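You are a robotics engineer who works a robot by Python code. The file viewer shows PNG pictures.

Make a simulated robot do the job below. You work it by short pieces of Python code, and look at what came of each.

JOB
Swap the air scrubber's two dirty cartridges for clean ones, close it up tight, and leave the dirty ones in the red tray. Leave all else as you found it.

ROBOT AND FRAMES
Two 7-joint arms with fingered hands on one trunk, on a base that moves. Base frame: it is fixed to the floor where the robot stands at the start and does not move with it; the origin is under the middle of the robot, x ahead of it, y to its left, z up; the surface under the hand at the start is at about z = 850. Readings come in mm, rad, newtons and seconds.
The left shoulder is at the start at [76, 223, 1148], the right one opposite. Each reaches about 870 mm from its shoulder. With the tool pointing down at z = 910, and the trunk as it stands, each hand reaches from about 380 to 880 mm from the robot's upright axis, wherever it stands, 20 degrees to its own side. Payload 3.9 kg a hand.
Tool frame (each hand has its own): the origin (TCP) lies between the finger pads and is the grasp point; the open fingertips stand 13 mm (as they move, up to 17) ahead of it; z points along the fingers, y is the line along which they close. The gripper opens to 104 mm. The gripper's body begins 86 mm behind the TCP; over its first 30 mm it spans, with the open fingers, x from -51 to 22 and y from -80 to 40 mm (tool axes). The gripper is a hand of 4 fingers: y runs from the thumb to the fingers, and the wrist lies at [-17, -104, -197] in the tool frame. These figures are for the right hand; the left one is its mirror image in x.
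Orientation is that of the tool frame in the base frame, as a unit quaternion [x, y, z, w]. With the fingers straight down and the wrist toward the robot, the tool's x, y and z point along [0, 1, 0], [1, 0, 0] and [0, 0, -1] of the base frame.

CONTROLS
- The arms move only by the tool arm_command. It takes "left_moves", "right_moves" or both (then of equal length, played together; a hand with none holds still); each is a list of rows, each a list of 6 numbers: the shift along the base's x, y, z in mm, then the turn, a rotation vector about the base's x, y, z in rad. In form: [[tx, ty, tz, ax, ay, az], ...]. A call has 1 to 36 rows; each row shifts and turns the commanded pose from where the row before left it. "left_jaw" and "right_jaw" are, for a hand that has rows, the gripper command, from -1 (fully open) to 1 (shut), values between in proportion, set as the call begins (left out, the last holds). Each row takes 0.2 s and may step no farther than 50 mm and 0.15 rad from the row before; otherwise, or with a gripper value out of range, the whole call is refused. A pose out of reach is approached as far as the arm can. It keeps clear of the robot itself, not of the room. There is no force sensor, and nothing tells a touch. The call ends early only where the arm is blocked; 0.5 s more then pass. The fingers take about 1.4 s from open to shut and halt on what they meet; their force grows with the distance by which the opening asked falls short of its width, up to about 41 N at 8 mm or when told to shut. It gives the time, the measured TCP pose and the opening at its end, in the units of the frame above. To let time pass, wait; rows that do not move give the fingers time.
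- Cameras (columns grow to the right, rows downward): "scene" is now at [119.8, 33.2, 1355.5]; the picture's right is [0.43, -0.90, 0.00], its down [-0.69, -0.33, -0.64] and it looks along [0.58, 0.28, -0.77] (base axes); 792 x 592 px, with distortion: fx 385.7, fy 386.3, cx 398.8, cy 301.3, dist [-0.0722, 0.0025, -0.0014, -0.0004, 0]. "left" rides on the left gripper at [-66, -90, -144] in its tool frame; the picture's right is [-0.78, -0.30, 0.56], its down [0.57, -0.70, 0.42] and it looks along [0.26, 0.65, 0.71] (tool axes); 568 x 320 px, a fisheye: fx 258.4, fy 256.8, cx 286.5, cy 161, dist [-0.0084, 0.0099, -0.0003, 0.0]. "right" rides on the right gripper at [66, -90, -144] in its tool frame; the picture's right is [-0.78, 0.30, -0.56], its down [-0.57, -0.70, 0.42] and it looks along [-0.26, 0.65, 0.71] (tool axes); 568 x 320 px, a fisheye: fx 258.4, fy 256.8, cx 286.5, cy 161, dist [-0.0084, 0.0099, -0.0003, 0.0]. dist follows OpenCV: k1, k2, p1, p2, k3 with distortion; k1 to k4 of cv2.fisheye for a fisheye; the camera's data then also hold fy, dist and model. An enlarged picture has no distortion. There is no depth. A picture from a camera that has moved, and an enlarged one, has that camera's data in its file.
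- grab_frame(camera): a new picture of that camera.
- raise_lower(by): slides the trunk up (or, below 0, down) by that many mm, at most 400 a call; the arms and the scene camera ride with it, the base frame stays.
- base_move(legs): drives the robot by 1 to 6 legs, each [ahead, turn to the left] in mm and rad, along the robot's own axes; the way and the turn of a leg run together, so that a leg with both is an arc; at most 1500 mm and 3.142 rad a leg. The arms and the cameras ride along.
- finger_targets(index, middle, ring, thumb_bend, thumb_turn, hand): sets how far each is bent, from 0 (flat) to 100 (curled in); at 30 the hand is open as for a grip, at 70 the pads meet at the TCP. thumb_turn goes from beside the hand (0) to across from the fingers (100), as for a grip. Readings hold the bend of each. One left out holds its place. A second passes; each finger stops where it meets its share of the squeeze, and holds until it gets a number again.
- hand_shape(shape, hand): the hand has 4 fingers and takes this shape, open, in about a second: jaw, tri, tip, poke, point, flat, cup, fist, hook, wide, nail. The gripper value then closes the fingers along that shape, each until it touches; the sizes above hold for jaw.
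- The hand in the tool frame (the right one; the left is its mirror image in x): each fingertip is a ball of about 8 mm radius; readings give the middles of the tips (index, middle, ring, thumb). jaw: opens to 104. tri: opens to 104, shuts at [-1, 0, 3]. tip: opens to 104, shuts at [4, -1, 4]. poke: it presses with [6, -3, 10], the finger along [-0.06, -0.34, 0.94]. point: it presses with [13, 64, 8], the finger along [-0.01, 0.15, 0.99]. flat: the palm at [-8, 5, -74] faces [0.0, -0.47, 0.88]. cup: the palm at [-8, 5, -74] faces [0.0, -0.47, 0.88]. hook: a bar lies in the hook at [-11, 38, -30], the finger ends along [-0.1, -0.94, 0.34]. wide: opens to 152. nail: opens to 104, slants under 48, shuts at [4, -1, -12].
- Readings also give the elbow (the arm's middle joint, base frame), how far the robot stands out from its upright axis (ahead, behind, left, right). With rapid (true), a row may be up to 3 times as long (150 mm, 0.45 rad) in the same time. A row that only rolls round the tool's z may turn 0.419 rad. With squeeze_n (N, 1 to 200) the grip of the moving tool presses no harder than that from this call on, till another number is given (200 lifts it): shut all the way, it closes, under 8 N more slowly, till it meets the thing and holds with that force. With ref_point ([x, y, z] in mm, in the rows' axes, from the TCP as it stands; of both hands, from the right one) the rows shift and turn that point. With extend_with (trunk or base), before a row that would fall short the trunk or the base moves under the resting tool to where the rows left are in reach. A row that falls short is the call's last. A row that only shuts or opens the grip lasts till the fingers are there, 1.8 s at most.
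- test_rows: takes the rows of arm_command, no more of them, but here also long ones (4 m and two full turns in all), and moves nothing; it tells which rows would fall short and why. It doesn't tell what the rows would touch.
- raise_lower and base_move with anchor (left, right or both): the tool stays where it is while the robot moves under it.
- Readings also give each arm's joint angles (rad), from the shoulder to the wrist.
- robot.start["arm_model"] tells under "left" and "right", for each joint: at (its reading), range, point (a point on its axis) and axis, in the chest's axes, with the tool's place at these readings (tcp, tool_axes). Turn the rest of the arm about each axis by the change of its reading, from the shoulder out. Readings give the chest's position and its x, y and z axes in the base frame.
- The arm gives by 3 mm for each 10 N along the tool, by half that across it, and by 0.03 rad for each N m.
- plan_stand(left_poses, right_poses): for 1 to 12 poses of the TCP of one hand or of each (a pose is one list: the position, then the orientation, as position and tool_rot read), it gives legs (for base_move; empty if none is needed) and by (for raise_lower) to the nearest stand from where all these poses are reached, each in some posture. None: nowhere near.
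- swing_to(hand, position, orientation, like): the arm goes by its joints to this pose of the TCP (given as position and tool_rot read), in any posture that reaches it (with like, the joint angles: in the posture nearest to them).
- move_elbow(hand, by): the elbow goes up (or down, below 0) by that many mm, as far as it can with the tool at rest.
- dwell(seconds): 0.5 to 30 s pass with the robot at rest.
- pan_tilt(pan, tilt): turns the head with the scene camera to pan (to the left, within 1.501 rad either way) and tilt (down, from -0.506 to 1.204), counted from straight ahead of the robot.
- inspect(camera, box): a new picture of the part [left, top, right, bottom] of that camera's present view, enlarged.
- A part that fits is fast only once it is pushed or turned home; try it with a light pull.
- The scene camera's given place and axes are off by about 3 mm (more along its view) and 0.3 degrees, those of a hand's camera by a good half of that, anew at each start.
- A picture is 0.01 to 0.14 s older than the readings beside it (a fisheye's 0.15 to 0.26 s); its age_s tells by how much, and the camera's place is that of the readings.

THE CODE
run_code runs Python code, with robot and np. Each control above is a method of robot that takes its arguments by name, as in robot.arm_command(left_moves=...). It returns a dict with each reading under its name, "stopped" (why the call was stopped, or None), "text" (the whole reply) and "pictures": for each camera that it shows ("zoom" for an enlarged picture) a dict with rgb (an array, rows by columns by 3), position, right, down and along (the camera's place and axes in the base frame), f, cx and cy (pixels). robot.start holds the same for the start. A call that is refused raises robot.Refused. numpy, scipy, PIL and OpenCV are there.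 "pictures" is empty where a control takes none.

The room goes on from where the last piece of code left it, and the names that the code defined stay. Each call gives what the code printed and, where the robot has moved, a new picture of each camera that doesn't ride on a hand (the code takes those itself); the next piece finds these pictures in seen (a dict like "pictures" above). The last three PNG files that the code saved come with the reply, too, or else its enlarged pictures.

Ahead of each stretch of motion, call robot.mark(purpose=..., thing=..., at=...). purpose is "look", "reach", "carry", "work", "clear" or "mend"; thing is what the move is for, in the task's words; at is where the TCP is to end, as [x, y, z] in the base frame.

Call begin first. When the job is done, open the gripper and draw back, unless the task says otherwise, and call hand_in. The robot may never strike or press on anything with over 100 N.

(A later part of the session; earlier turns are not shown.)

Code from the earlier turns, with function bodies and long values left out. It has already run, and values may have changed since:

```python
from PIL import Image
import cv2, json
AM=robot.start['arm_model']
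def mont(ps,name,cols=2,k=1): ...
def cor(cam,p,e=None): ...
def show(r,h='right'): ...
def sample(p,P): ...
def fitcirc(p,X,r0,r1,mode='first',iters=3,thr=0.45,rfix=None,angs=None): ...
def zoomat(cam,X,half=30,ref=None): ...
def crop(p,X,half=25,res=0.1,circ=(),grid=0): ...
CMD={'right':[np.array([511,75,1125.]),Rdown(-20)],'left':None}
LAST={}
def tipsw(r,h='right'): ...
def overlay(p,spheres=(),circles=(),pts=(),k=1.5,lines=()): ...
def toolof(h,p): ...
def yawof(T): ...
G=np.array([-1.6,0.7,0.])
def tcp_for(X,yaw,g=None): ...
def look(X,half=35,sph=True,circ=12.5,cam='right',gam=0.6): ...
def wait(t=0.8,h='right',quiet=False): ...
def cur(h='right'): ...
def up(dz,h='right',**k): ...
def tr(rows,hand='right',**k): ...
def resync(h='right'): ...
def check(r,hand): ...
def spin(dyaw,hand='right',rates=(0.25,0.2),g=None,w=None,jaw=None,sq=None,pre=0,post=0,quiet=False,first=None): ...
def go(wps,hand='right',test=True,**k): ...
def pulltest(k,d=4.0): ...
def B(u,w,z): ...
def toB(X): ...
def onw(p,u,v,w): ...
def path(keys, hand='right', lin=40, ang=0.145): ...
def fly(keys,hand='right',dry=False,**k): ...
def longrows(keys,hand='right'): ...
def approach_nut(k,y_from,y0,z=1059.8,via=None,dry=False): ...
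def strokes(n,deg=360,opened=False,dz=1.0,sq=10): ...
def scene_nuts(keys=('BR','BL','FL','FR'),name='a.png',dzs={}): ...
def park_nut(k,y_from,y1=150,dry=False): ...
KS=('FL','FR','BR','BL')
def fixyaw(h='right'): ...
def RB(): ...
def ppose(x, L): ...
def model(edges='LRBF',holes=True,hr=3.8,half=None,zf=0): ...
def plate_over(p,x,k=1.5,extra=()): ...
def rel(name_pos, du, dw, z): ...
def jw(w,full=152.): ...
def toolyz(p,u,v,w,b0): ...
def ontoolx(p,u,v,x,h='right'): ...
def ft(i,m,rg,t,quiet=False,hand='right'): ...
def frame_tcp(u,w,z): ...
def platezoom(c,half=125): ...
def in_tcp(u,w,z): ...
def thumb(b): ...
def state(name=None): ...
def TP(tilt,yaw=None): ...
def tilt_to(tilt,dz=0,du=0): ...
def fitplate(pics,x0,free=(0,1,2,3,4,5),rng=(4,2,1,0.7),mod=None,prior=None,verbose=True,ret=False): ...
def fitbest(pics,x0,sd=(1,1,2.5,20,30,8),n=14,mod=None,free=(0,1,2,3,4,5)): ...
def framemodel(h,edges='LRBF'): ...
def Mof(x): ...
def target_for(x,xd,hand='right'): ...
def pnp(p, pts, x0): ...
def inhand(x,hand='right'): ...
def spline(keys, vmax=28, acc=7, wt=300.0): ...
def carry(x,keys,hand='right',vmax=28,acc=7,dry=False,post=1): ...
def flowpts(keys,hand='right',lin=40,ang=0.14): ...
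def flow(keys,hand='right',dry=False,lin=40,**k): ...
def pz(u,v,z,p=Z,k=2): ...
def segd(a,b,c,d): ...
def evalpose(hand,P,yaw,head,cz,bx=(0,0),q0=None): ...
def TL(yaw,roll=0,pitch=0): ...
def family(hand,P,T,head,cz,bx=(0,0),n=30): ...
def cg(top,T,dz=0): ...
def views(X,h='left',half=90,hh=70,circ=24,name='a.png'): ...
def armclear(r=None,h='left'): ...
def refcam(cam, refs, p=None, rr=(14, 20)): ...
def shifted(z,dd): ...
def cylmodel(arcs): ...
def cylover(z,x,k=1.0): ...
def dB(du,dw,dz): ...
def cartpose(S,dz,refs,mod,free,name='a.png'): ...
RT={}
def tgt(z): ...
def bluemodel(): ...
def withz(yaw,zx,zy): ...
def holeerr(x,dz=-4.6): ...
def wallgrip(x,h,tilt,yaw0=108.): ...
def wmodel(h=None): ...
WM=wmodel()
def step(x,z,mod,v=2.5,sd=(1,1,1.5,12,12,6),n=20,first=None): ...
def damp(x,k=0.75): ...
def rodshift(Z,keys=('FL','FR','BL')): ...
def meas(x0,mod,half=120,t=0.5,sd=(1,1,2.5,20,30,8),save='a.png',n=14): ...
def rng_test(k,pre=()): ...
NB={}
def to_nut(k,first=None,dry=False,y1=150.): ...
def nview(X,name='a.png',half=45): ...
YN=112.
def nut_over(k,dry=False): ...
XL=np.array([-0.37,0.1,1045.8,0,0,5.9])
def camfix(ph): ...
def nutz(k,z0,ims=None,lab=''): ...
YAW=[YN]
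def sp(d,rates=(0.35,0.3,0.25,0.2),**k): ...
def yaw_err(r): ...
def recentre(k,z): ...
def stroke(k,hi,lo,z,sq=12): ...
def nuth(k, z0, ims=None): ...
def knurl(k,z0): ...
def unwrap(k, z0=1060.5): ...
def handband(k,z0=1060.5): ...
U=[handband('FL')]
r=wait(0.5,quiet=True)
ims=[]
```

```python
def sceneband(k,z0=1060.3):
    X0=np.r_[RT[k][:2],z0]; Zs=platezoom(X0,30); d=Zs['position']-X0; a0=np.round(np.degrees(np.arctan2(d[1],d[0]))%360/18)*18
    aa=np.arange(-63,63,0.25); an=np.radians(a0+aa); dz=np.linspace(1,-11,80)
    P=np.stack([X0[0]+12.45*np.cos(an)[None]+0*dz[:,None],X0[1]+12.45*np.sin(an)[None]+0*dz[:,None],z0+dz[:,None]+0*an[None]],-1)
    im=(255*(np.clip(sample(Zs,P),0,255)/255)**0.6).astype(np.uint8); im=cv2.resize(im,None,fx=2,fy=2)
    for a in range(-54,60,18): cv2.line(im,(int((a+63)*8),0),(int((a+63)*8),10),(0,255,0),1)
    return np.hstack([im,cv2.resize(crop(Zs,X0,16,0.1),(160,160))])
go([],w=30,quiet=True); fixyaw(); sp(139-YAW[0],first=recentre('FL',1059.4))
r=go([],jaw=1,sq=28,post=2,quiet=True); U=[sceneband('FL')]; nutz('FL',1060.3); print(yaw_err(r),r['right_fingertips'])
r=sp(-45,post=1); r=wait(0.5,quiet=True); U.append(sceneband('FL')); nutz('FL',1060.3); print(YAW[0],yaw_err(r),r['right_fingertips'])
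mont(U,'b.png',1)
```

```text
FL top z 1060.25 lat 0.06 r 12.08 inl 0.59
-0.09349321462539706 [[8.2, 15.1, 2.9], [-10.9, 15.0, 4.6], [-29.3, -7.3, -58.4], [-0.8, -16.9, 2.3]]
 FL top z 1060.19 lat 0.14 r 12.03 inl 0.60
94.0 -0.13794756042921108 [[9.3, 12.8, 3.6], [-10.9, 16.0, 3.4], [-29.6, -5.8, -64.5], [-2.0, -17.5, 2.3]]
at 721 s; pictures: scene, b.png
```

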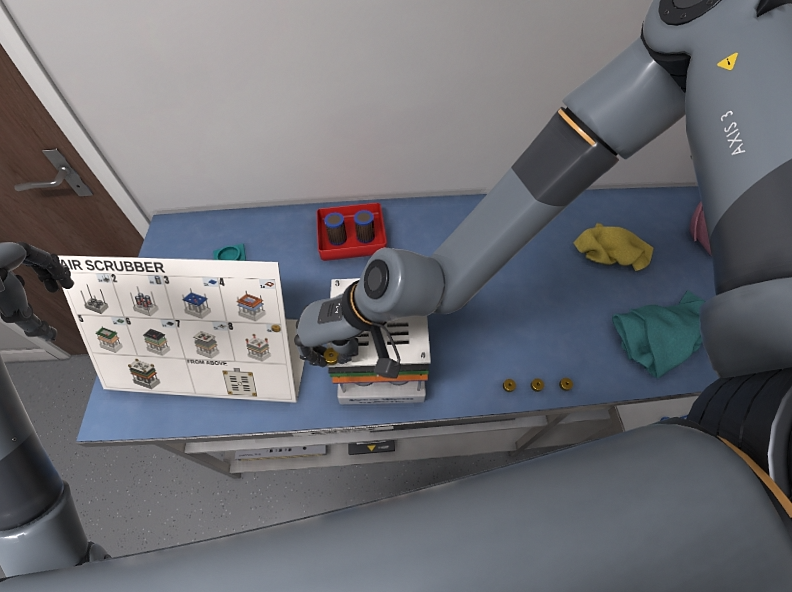

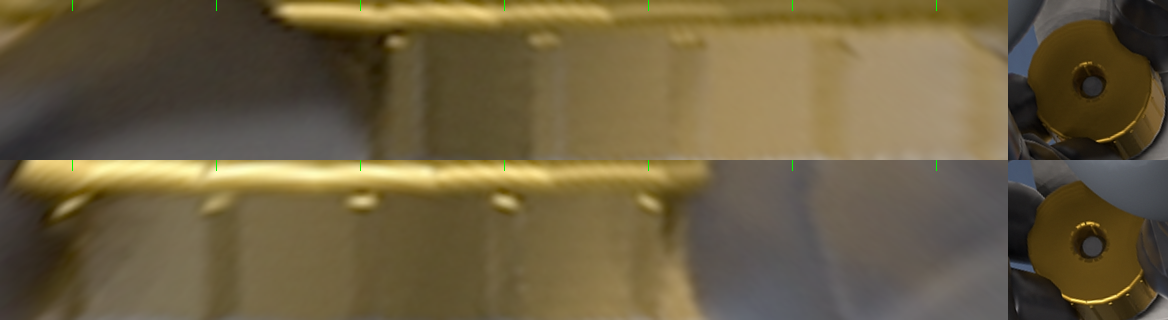

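```python
r=sp(-27,post=1); r=wait(0.5,quiet=True); U.append(sceneband('FL')); print(YAW[0],yaw_err(r),r['right_fingertips'],r['right_position'])
mont(U,'b.png',1)
```

```text
67.0 0.13440204836675207 [[8.3, 9.3, 2.8], [-10.7, 17.3, 3.6], [-29.6, -5.8, -64.5], [1.9, -14.8, 1.9]] [335.5, 187.4, 1059.8]
at 723 s; pictures: scene, b.png
```

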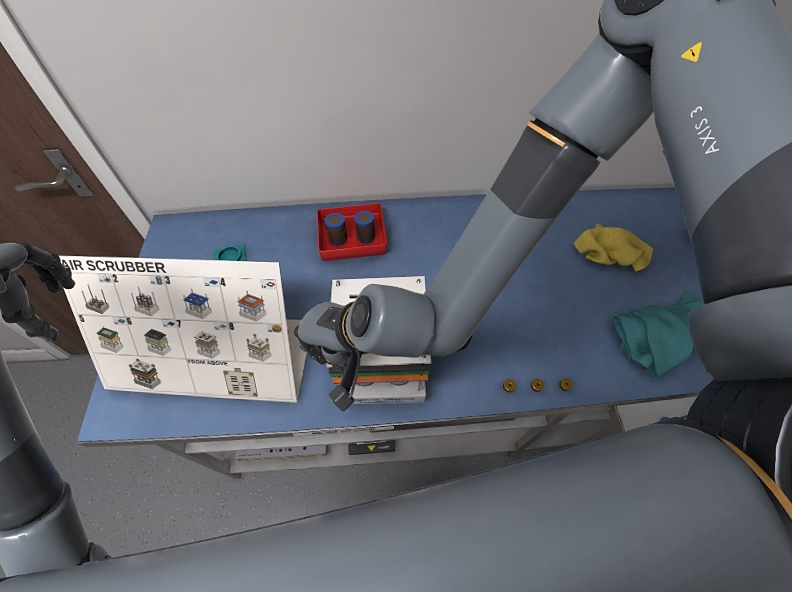

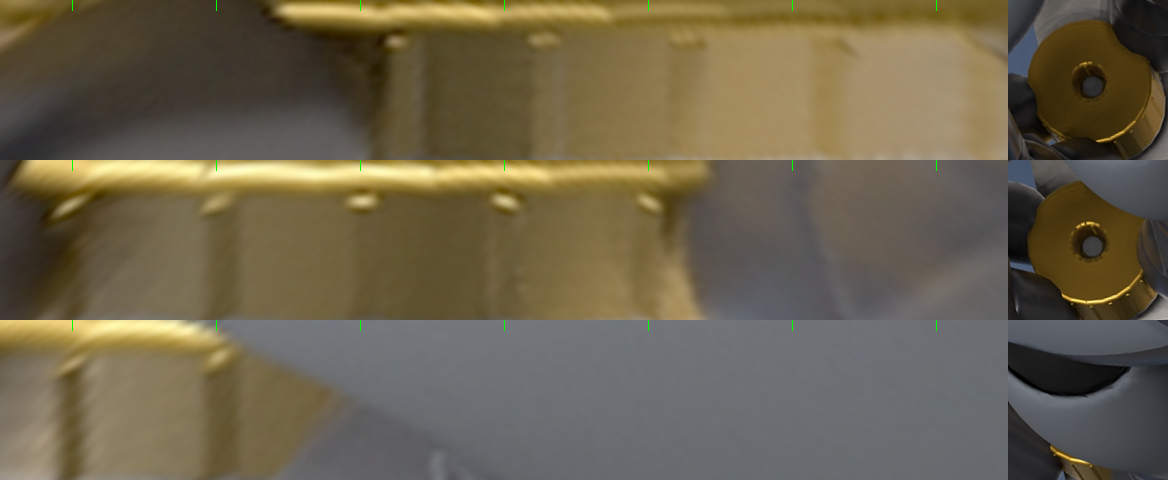

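```python
robot.mark(purpose='clear',thing='front-left nut',at=[float(v) for v in cur()+[0,0,35]])
r=go([],w=34,quiet=True); fixyaw(); show(r)
f=[(cur()+[0,0,10],None,8),(cur()+dB(6,0,38),72,20),(B(90,-60,1102),105)]
print(to_nut('BR',f,dry=True))
```

```text
t 724.3 stop None pos [338.9, 185.7, 1059.5] yaw 67.05 zax [12.6  1.5] w 35.9 tips [[8.8, 25.8, 2.9], [-10.6, 25.0, 4.6], [-30.0, -7.3, -53.9], [-0.6, -26.2, 2.4]] q [1.855, 0.668, -2.375, 2.264, 0.042, -0.703, 2.169] elb [446.1, -105.7, 1515.7] chest [-0.2, 0.1, 1409.9]
(28, 'every row is in reach')
at 724 s; pictures: scene
```

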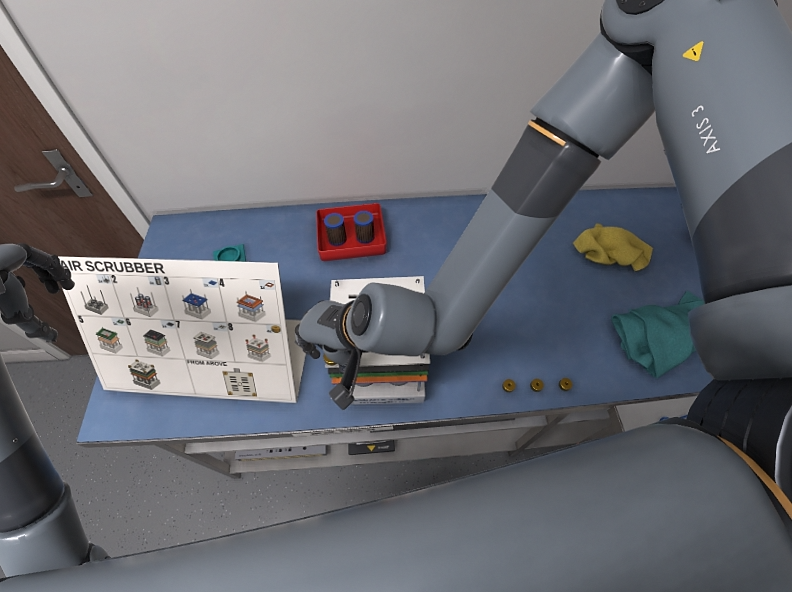

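```python
r=flow(f[:2],quiet=True)
r=to_nut('BR',[(B(90,-60,1102),100)]); wait(0.5,quiet=True); nview(NB['BR'],'b.png')
U=[sceneband('FL')]; nutz('FL',1060.3); scene_nuts(('FL',),None)
```

```text
t 733.0 stop None pos [448.9, -254.4, 862.1] yaw 150.00 zax [-3.5 14.1] w 37.3 tips [[8.9, 25.6, 3.0], [-10.1, 26.5, 3.6], [-30.0, -7.3, -53.9], [0.3, -27.2, 2.8]] q [-0.112, 0.866, -0.229, 1.503, 1.403, -1.618, -2.215] elb [243.7, -370.5, 1217.5] chest [0.0, -0.2, 1411.2]
tool [ 448.1  -254.45  861.11] yaw 150.16 [ 0.12 12.29] cmd [ 449.33 -255.38  862.3 ]
 FL top z 1060.29 lat 0.05 r 12.10 inl 0.76
FL dxy [-0.06 -0.1 ] dz -0.17 lat 0.05 r 12.09 inl 0.77
at 733 s; pictures: scene, b.png
```

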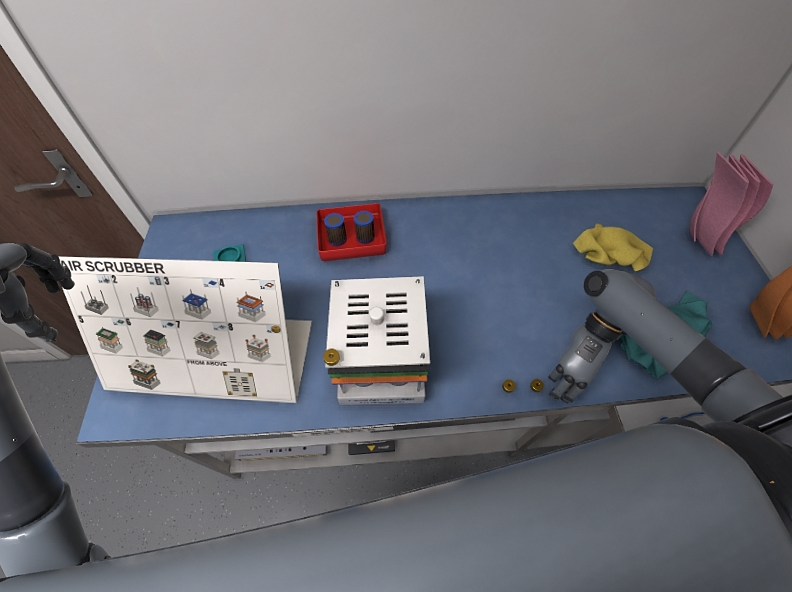

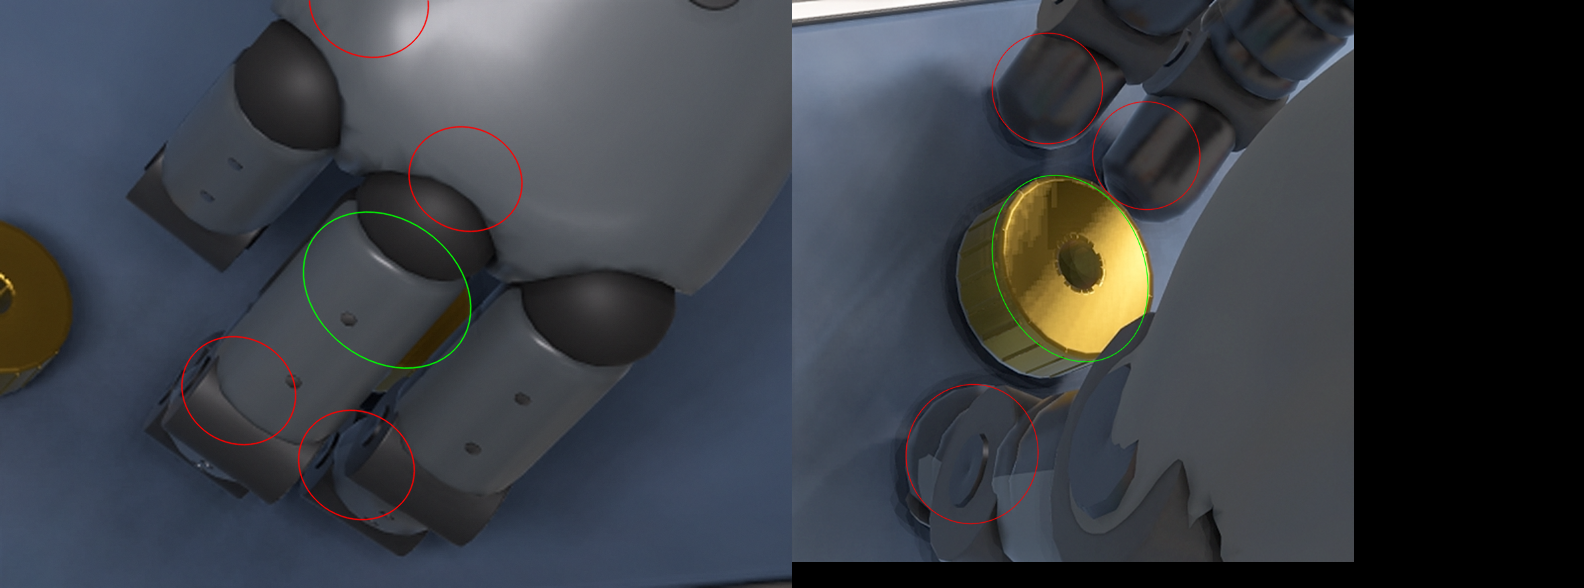

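```python
def nuterr(k,z=1075.3,name='a.png'):
    Xn=np.r_[RT[k][:2],z]; Zs=platezoom(Xn-[0,0,5],30); X,rr,fr=fitcirc(Zs,Xn,10,15); X,rr,fr=fitcirc(Zs,X,10.5,14); e=toB(X)-toB(Xn); print('nut off',e,rr,fr)
    Zh=cor('right',zoomat('right',Xn-[0,0,12],30))
    mont([crop(Zs,Xn,20,0.07,[(X,rr)]),overlay(Zh,k=1,circles=[(Xn,12.45),(RT[k]-[0,0,11.5],3.8)])],name,2); return e
r=go([],jaw=1,sq=15,post=3,quiet=True); print(r['right_gripper_width'],r['right_fingertips'])
print(nut_over('BR',dry=True)); r=nut_over('BR'); wait(0.5,quiet=True); e=nuterr('BR'); nuth('BR',1075.3)
```

```text
13.5 [[7.9, 14.2, 3.7], [-11.1, 14.0, 4.3], [-30.0, -7.0, -59.6], [-1.2, -17.1, 2.4]]
(20, 'every row is in reach')
t 739.6 stop None pos [510.9, 76.4, 1073.6] yaw 112.04 zax [6.3 9.4] w 13.4 tips [[8.0, 14.2, 5.0], [-11.2, 16.0, 3.9], [-30.1, -5.3, -63.9], [0.0, -17.4, 2.8]] q [0.337, 0.695, -0.375, 1.941, 1.306, -1.456, -0.829] elb [337.7, -277.8, 1204.5] chest [0.0, -0.1, 1411.1]
nut off [-0.46 -1.05  0.  ] 12.046478464196664 0.7
BR hand cam: lid shift [3.05 0.15] 64 top z 1074.40 lat 0.83 r 3.35 inl 0.88
at 740 s; pictures: scene, a.png
```

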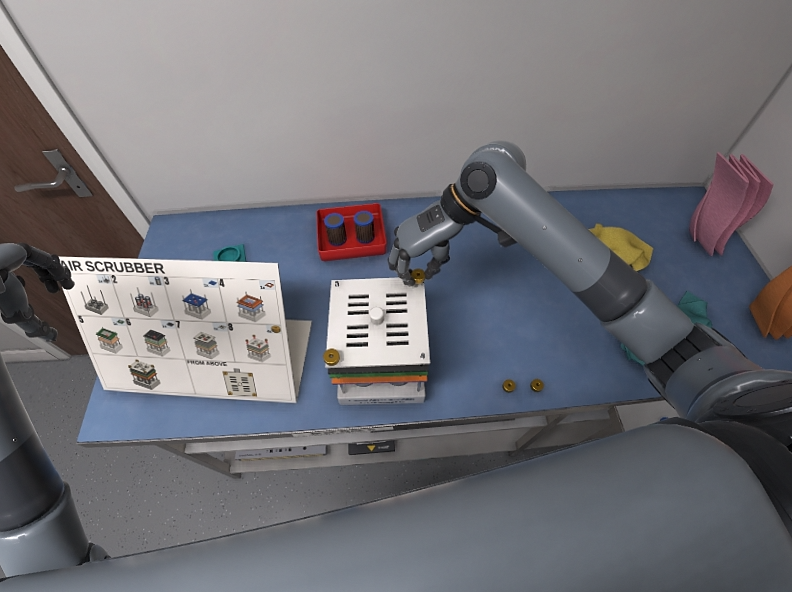

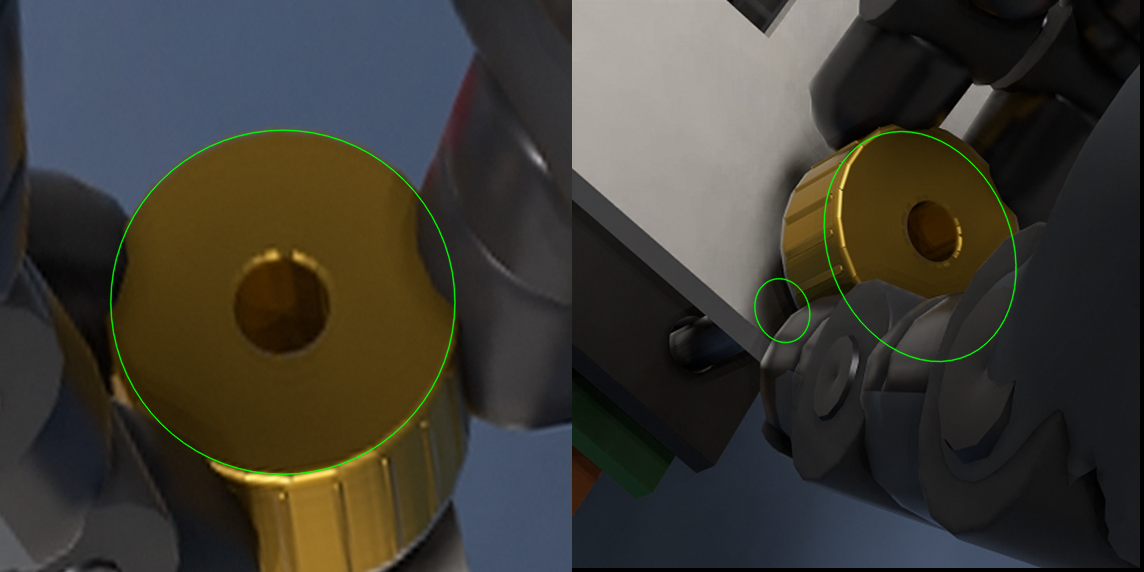

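```python
def seat(k,c):
    P=cur(); robot.mark(purpose='work',thing='nut onto its rod',at=[float(v) for v in P+dB(c[0],c[1],-11)])
    r=go([(P+dB(c[0],c[1],-2),None,3),(P+dB(c[0],c[1],-11),None,2.5)],post=1)
    wait(0.5,quiet=True); ims=[]; z=nutz(k,1065,ims); nuth(k,1064.5,ims); mont(ims,'a.png',2); return z
def ranges():
    out=[]
    for sg in (-1,1):
        bad,t=tr([[0,0,0,0,0,sg*np.radians(10)]]*36); out.append(YAW[0]+sg*10*((bad or 37)-1))
    print('range',out); return out
z=seat('BR',(0.4,0.8)); fixyaw(); YAW[0]=yawof(CMD['right'][1]); ranges()
```

```text
t 741.4 stop None pos [511.0, 75.6, 1062.7] yaw 112.15 zax [ 5.9 11.4] w 13.4 tips [[8.0, 14.2, 5.0], [-11.2, 16.0, 3.9], [-30.1, -5.3, -63.9], [0.0, -17.4, 2.8]] q [0.33, 0.689, -0.386, 1.925, 1.297, -1.44, -0.846] elb [333.9, -276.7, 1204.4] chest [-0.5, -0.5, 1411.2]
 BR top z 1064.32 lat 0.05 r 12.10 inl 0.70
BR hand cam: lid shift [1.3  1.08] 65 top z 1066.96 lat 1.81 r 3.40 inl 0.86
range [-67.84993878519253, 272.15006121480747]
at 742 s; pictures: scene, a.png
```

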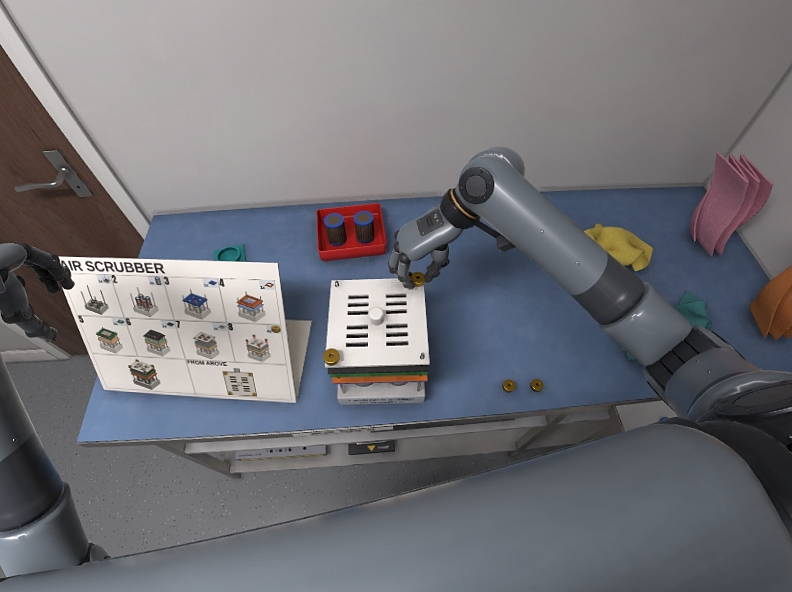

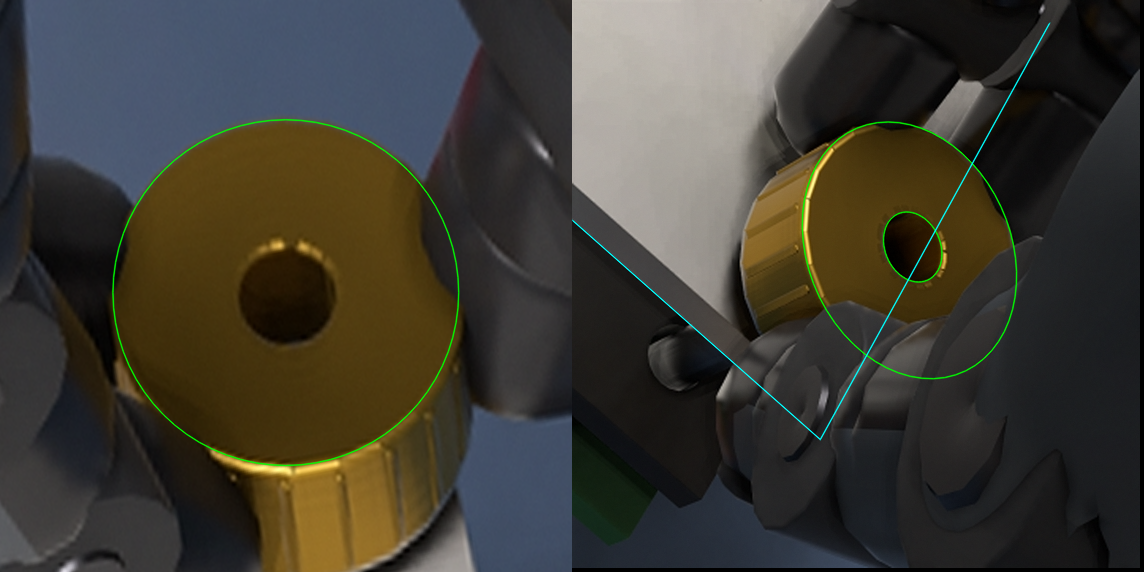

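```python
def first_turn(k,lo):
    robot.mark(purpose='work',thing='nut, screwing on',at=[float(v) for v in tcp_for(np.r_[RT[k][:2],1059.5],YN)])
    g0=CMD['right'][1].T@(np.r_[RT[k][:2],cur()[2]]-cur())
    r=sp(lo-YAW[0],g=(g0+G)/2,first=(0,0,-1.2),post=1); print('first',g0,yaw_err(r),r['right_position'],r['right_gripper_width']); fixyaw()
first_turn('BR',-52)
for z in (1061.6,1060.8):
    r=stroke('BR',262,-52,z); fixyaw(); print(r['right_joint angles'],r['right_elbow'])
wait(0.5,quiet=True); ims=[]; nuth('BR',1062,ims); mont(ims,'a.png',1)
```

```text
first [-0.88  1.23 -0.  ] 0.17735936383715512 [511.7, 76.7, 1062.6] 14.6
stroke w 11.1 -> 0.1 yaw err -0.08 -> -0.00 z 1061.4 cmd 1061.6 [[7.1, -0.5, 3.0], [-11.3, 19.2, 4.1], [-30.5, -7.6, -53.8], [-2.2, 1.5, 1.6]] 762.4
[1.477, 0.775, -1.834, 1.979, 1.216, -1.66, 2.899] [461.5, -152.3, 1429.1]
stroke w 20.0 -> 0.2 yaw err -0.43 -> -0.47 z 1062.3 cmd 1060.8 [[6.2, 2.9, 2.7], [-10.6, 0.8, 2.9], [-30.4, -3.9, -63.4], [-1.2, -5.4, 1.8]] 773.1
[1.471, 0.782, -1.822, 1.983, 1.223, -1.674, 2.899] [460.1, -154.2, 1431.0]
BR hand cam: lid shift [0.37 1.4 ] 33 top z 1061.98 lat 1.01 r 3.96 inl 0.54
at 774 s; pictures: scene, a.png
```

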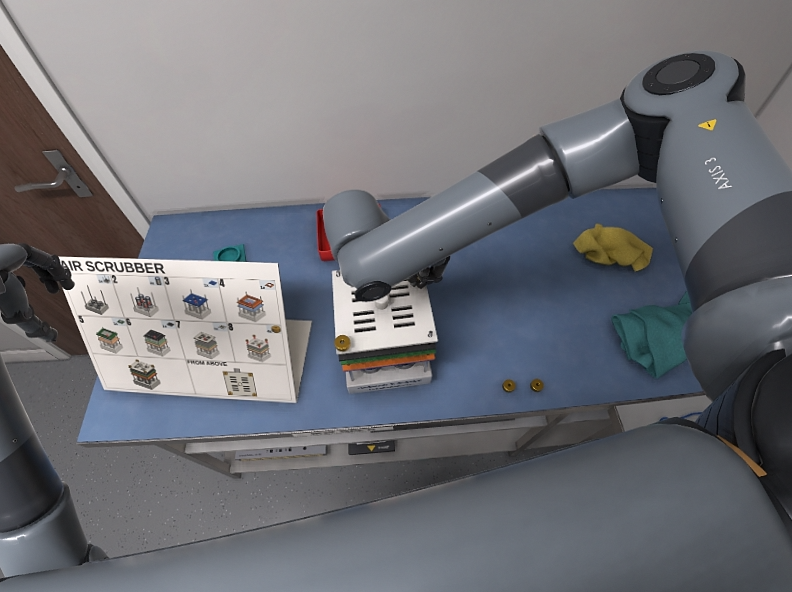

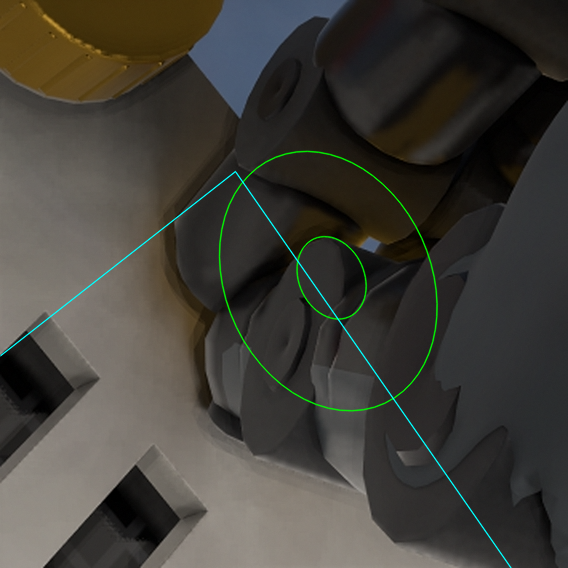

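```python
Z=platezoom(B(10,20,1000),170); Image.fromarray(overlay(Z,k=2,circles=[(np.r_[RT[k][:2],1060.3],12.45) for k in KS])).save('a.png')
ph=robot.grab_frame(camera='right')['pictures']['right']; Image.fromarray(ph['rgb']).resize((1420,800)).save('b.png')
print(LAST['r']['right_position'],cur(),LAST['r']['robot x, y, heading'])
```

```text
[510.6, 76.6, 1062.3] [ 513.05   77.1  1060.8 ] [1.0, -0.2, 0.428]
at 774 s; pictures: a.png, b.png
```

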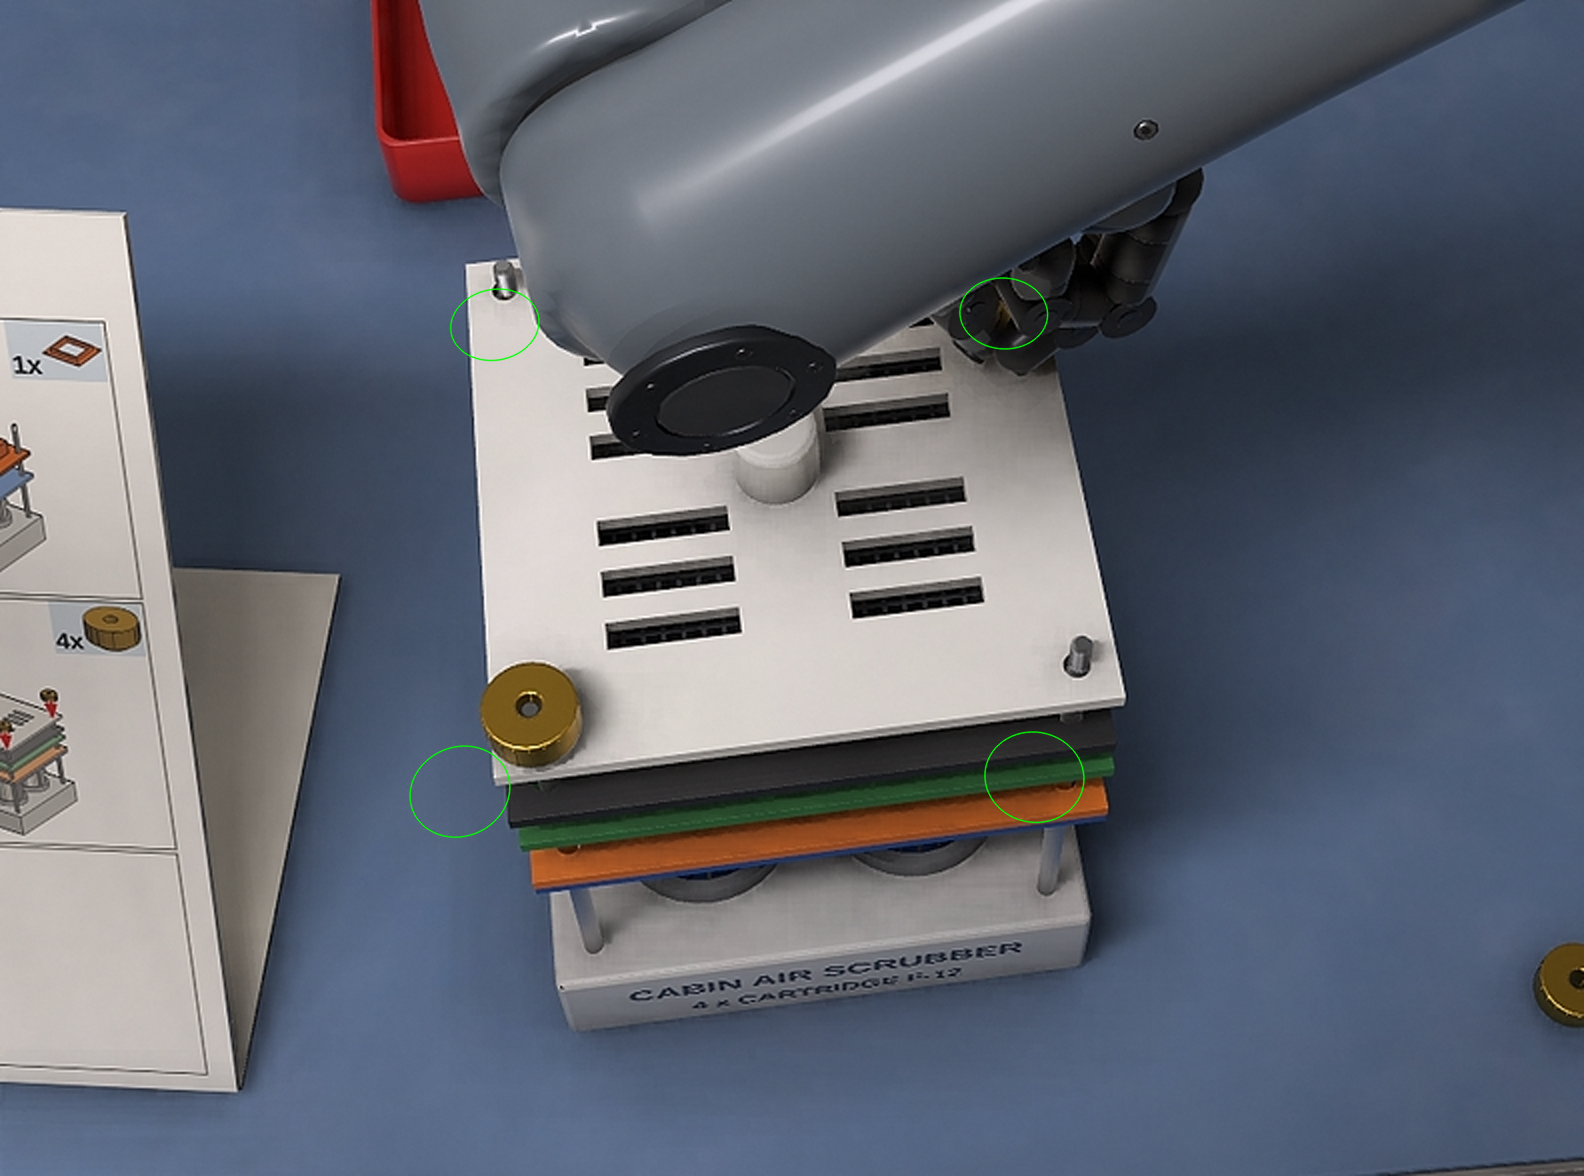

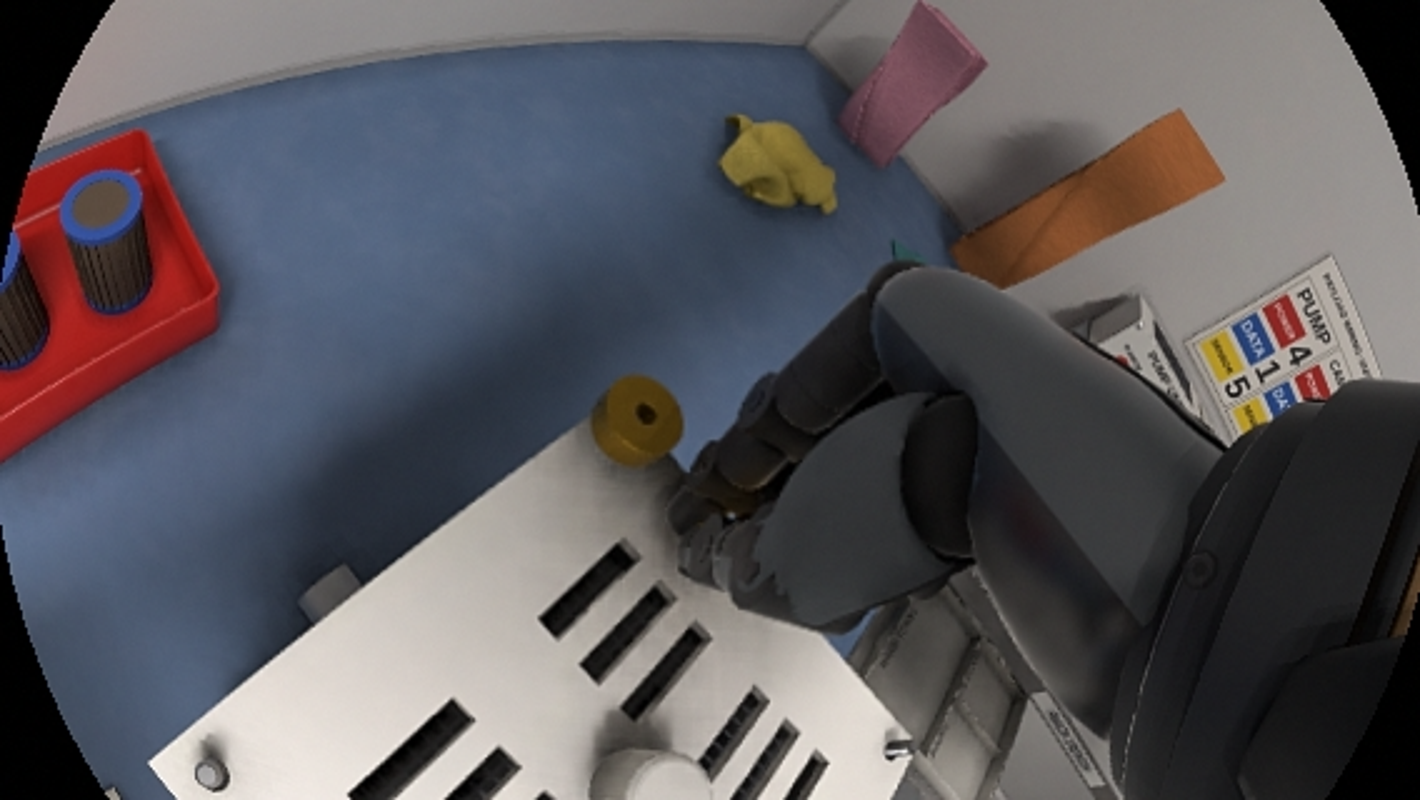

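```python
robot.mark(purpose='mend',thing='scrubber shifted; hand clear to find the nut again',at=[float(v) for v in cur()+[0,0,30]])
r=go([(cur()+[0,0,6],None,6),(cur()+[0,0,30],None,24)],quiet=True)
r=sp(112-YAW[0],rates=(0.3,0.25,0.2),w=34,post=1); show(r); fixyaw()
x=meas([7,26,1045.8,0,0,98],WM,half=130,sd=(3,3,1,5,5,15),n=40)
```

```text
t 777.2 stop None pos [510.5, 75.0, 1092.2] yaw 112.02 zax [ 4. 11.] w 34.7 tips [[9.0, 24.8, 3.4], [-11.5, 24.9, 4.1], [-30.3, -6.3, -53.9], [0.2, -25.7, 2.4]] q [1.874, 1.091, -2.532, 1.827, 0.133, 0.499, 1.082] elb [436.6, -229.1, 1532.3] chest [-0.9, 0.9, 1410.7]
plate u 6.81 w 30.55 z 1046.51 tiltu 13.6 tiltw -10.3 yaw 107.9 mrad inl 384
at 778 s; pictures: scene, a.png
```

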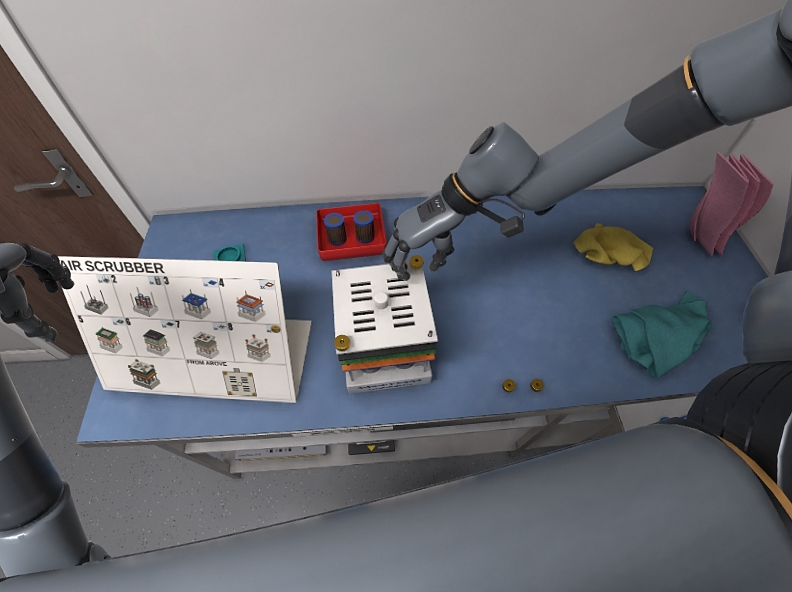

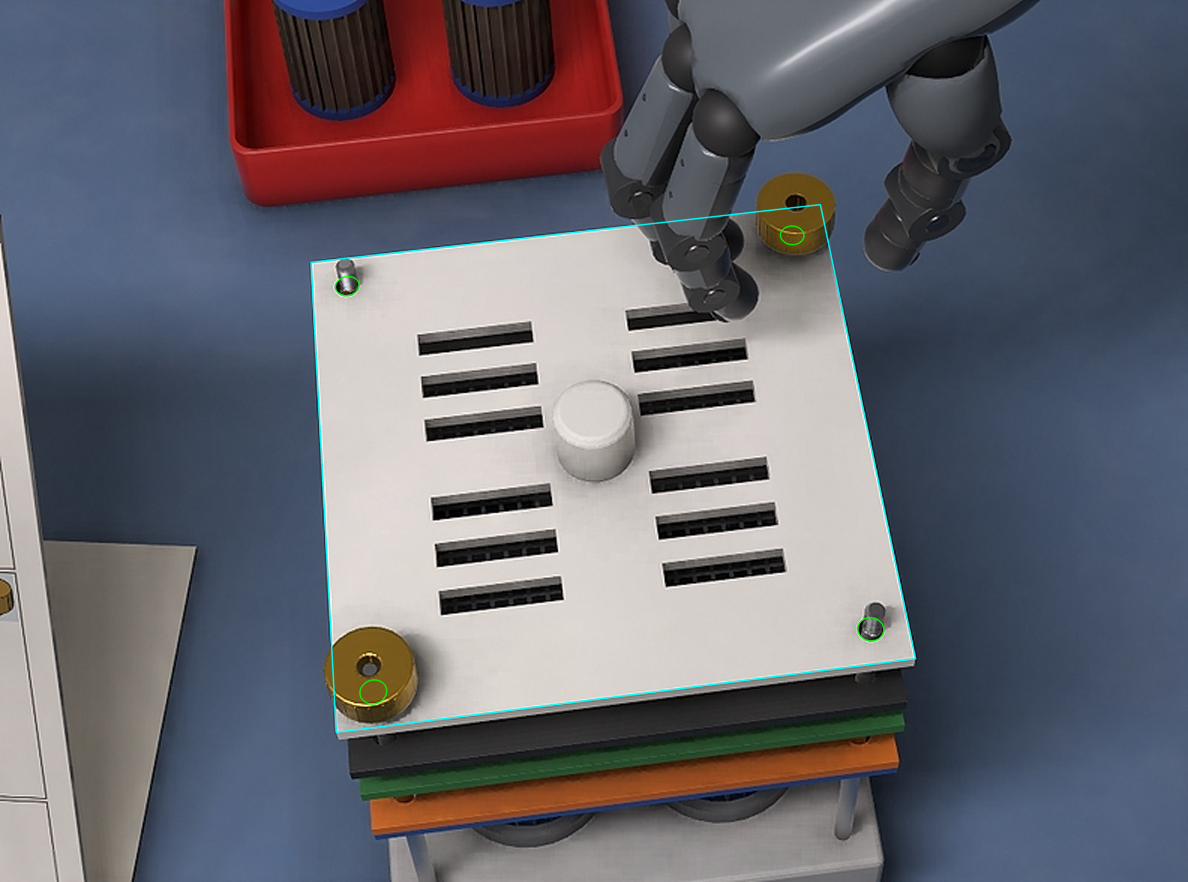

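```python
RT0={k:v.copy() for k,v in RT.items()}; XL0=XL.copy()
def relocate(x,keys=('FR','BL')):
    P={}
    for k,(a,b) in dict(FL=(-1,-1),FR=(1,-1),BR=(1,1),BL=(-1,1)).items(): P[k]=np.r_[ppose(x,[[72*a,72*b,0]])[0][:2],1057.3]
    M={}
    for k in keys:
        Zr=platezoom(P[k],45); X,rr,fr=fitcirc(Zr,P[k],1.0,3.0,mode='max',rfix=2.0); X,rr,fr=fitcirc(Zr,X,1.2,2.7,mode='max'); M[k]=X; print(k,toB(X),toB(X)-toB(P[k]),rr,fr)
    return P,M
P,M=relocate(x)
X0=np.r_[P['FL'][:2],1060.27]; Zs=platezoom(X0,30); X,rr,fr=fitcirc(Zs,X0,10.5,14); M['FL']=np.r_[X[:2],1057.3]; print('FL',toB(X),rr,fr)
def rigid(M):
    ks=list(M); A=np.array([RT0[k][:2] for k in ks]); Bm=np.array([M[k][:2] for k in ks]); a=A-A.mean(0); b=Bm-Bm.mean(0)
    th=np.arctan2((a[:,0]*b[:,1]-a[:,1]*b[:,0]).sum(),(a*b).sum()); R2=np.array([[np.cos(th),-np.sin(th)],[np.sin(th),np.cos(th)]])
    N={k:np.r_[R2@(RT0[k][:2]-A.mean(0))+Bm.mean(0),1057.3] for k in RT0}; print('rot deg %.2f'%np.degrees(th),'res',[(N[k]-M[k])[:2].round(2).tolist() for k in ks],'centre',toB(np.mean(list(N.values()),0))); return N,th
RT,th=rigid(M)
ims=[]; nutz('BR',1063.5,ims); nutz('FL',1060.3,ims); mont(ims,'b.png',2)
Z=LAST['Z']; xa=fitbest(Z,[x[0],x[1],1045.8,0,0,x[5]],mod=WM,free=(0,1,2,5),n=10); xb_=fitbest(Z,x,mod=WM,sd=(.5,.5,1,8,8,3),n=16)
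Zk=platezoom(B(7,30,1020),125); Zk['rgb']=(255*(np.asarray(Zk['rgb'])/255.)**0.6).astype(np.uint8); Image.fromarray(overlay(Zk,k=2)).save('a.png')
```

```text
FR [  85.95  -33.34 1057.3 ] [-0.19 -0.06  0.  ] 2.30702097356853 0.8648648648648649
BL [ -71.94   95.47 1057.3 ] [0.59 1.1  0.  ] 2.0799910183759995 0.7666666666666667
FL [ -56.33  -48.03 1060.27] 12.140149266165821 0.8
rot deg 5.89 res [[0.3, -0.4], [-0.13, -0.21], [-0.17, 0.62]] centre [   7.34   31.09 1057.3 ]
 BR top z 1064.19 lat 0.30 r 12.41 inl 0.71
 FL top z 1060.03 lat 0.63 r 12.14 inl 0.83
plate u 6.87 w 30.30 z 1046.90 tiltu 0.0 tiltw 0.0 yaw 107.1 mrad inl 341
plate u 6.81 w 30.56 z 1046.51 tiltu 13.6 tiltw -9.6 yaw 108.1 mrad inl 384
at 778 s; pictures: b.png, a.png
```

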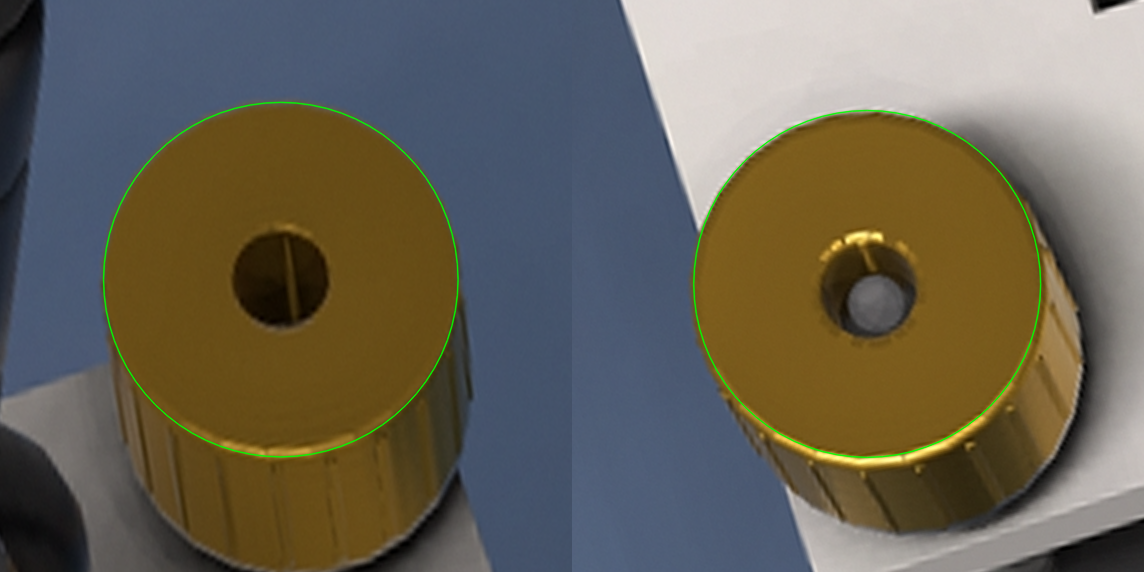

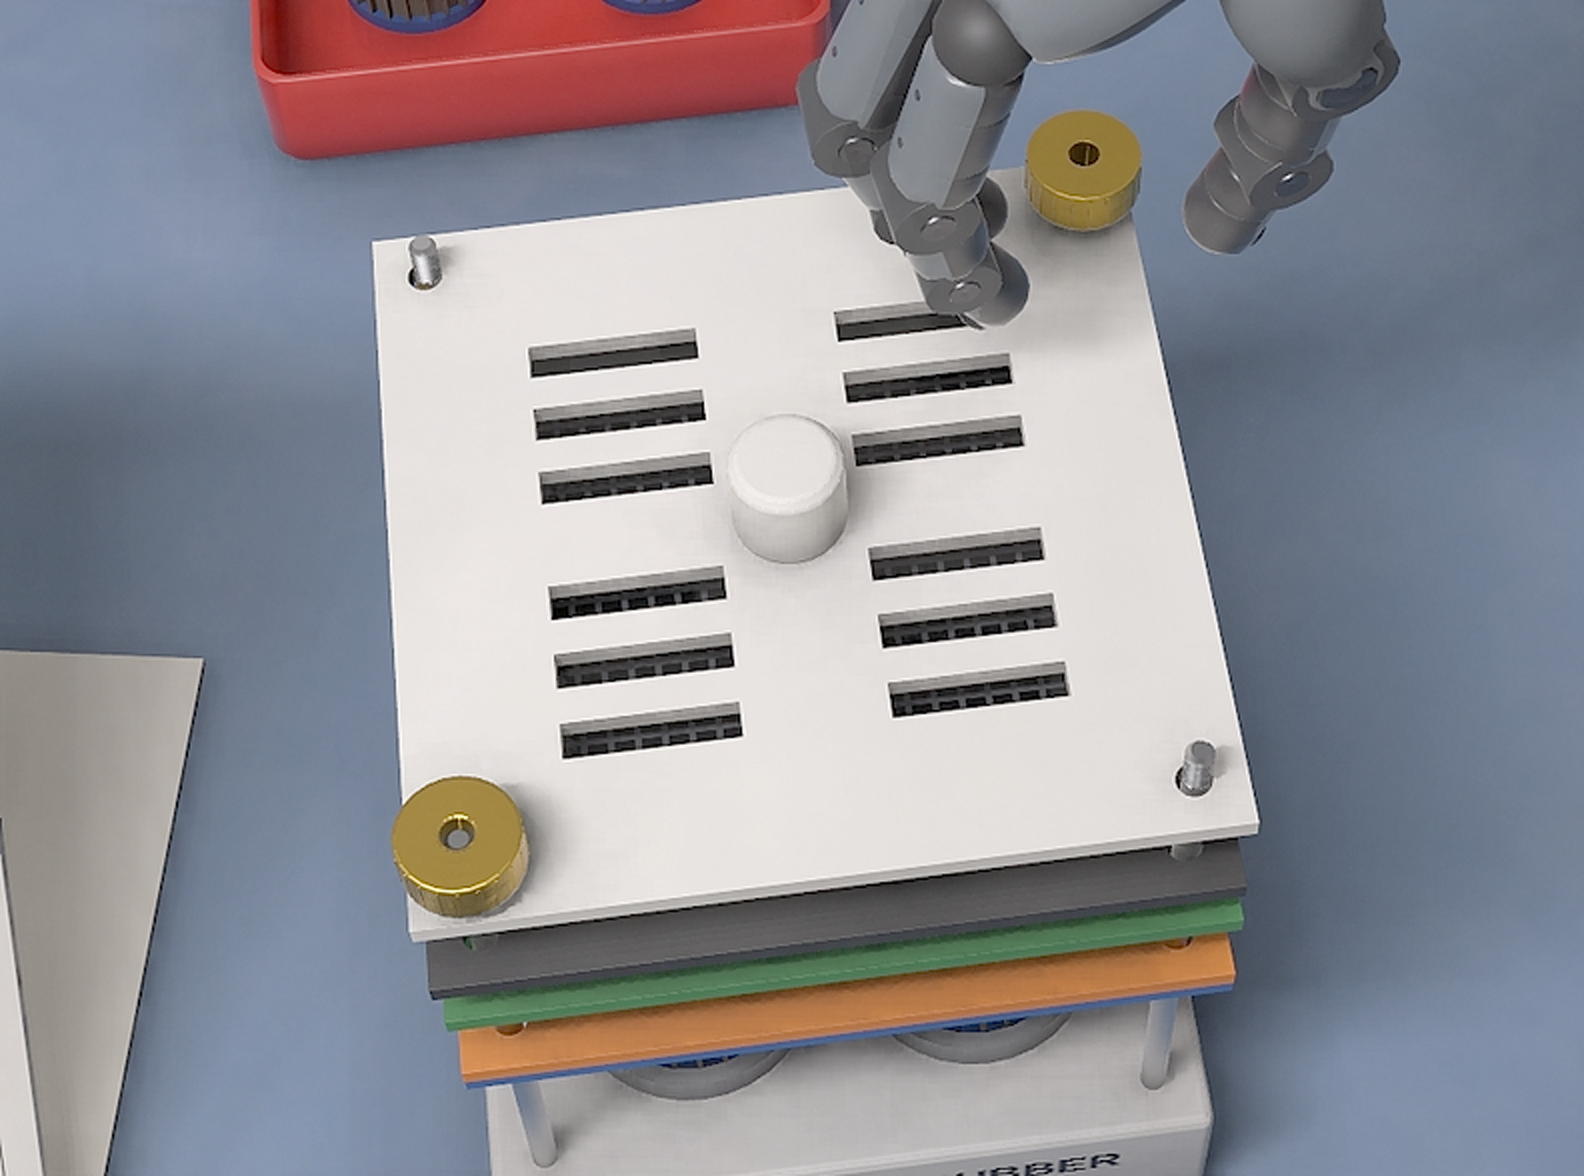

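```python
import inspect as _i
print(G,YAW,YN,{k:toB(v).round(1) for k,v in RT.items()},{k:v.round(1) for k,v in RT.items()})
print(AM['right']['range'])
```

```text
[-1.6  0.7  0. ] [112.0] 112.0 {'FL': array([ -57. ,  -48.1, 1057.3]), 'FR': array([  86.4,  -33.1, 1057.3]), 'BR': array([  71.7,  110.2, 1057.3]), 'BL': array([ -71.8,   95.3, 1057.3])} {'FL': array([ 367. ,  175.9, 1057.3]), 'FR': array([ 412.1,   39. , 1057.3]), 'BR': array([ 549.1,   83.9, 1057.3]), 'BL': array([ 503.9,  220.9, 1057.3])}
[[-1.15192, 2.96706], [-0.40143, 2.56563], [-2.56563, 2.56563], [0.03491, 2.51327], [-2.86234, 2.86234], [-2.00713, 2.00713], [-3.00197, 3.00197]]
at 778 s; pictures: none, as the robot has not moved
```

```python
p=robot.grab_frame(camera='scene')
Image.fromarray(p['pictures']['scene']['rgb']).save('s.png')
Z=platezoom(B(7,31,1050),150); Image.fromarray(np.asarray(Z['rgb'])).save('z.png')
print(p['text'][:1500])
```

```text
taken
at 778 s; pictures: s.png, z.png
```

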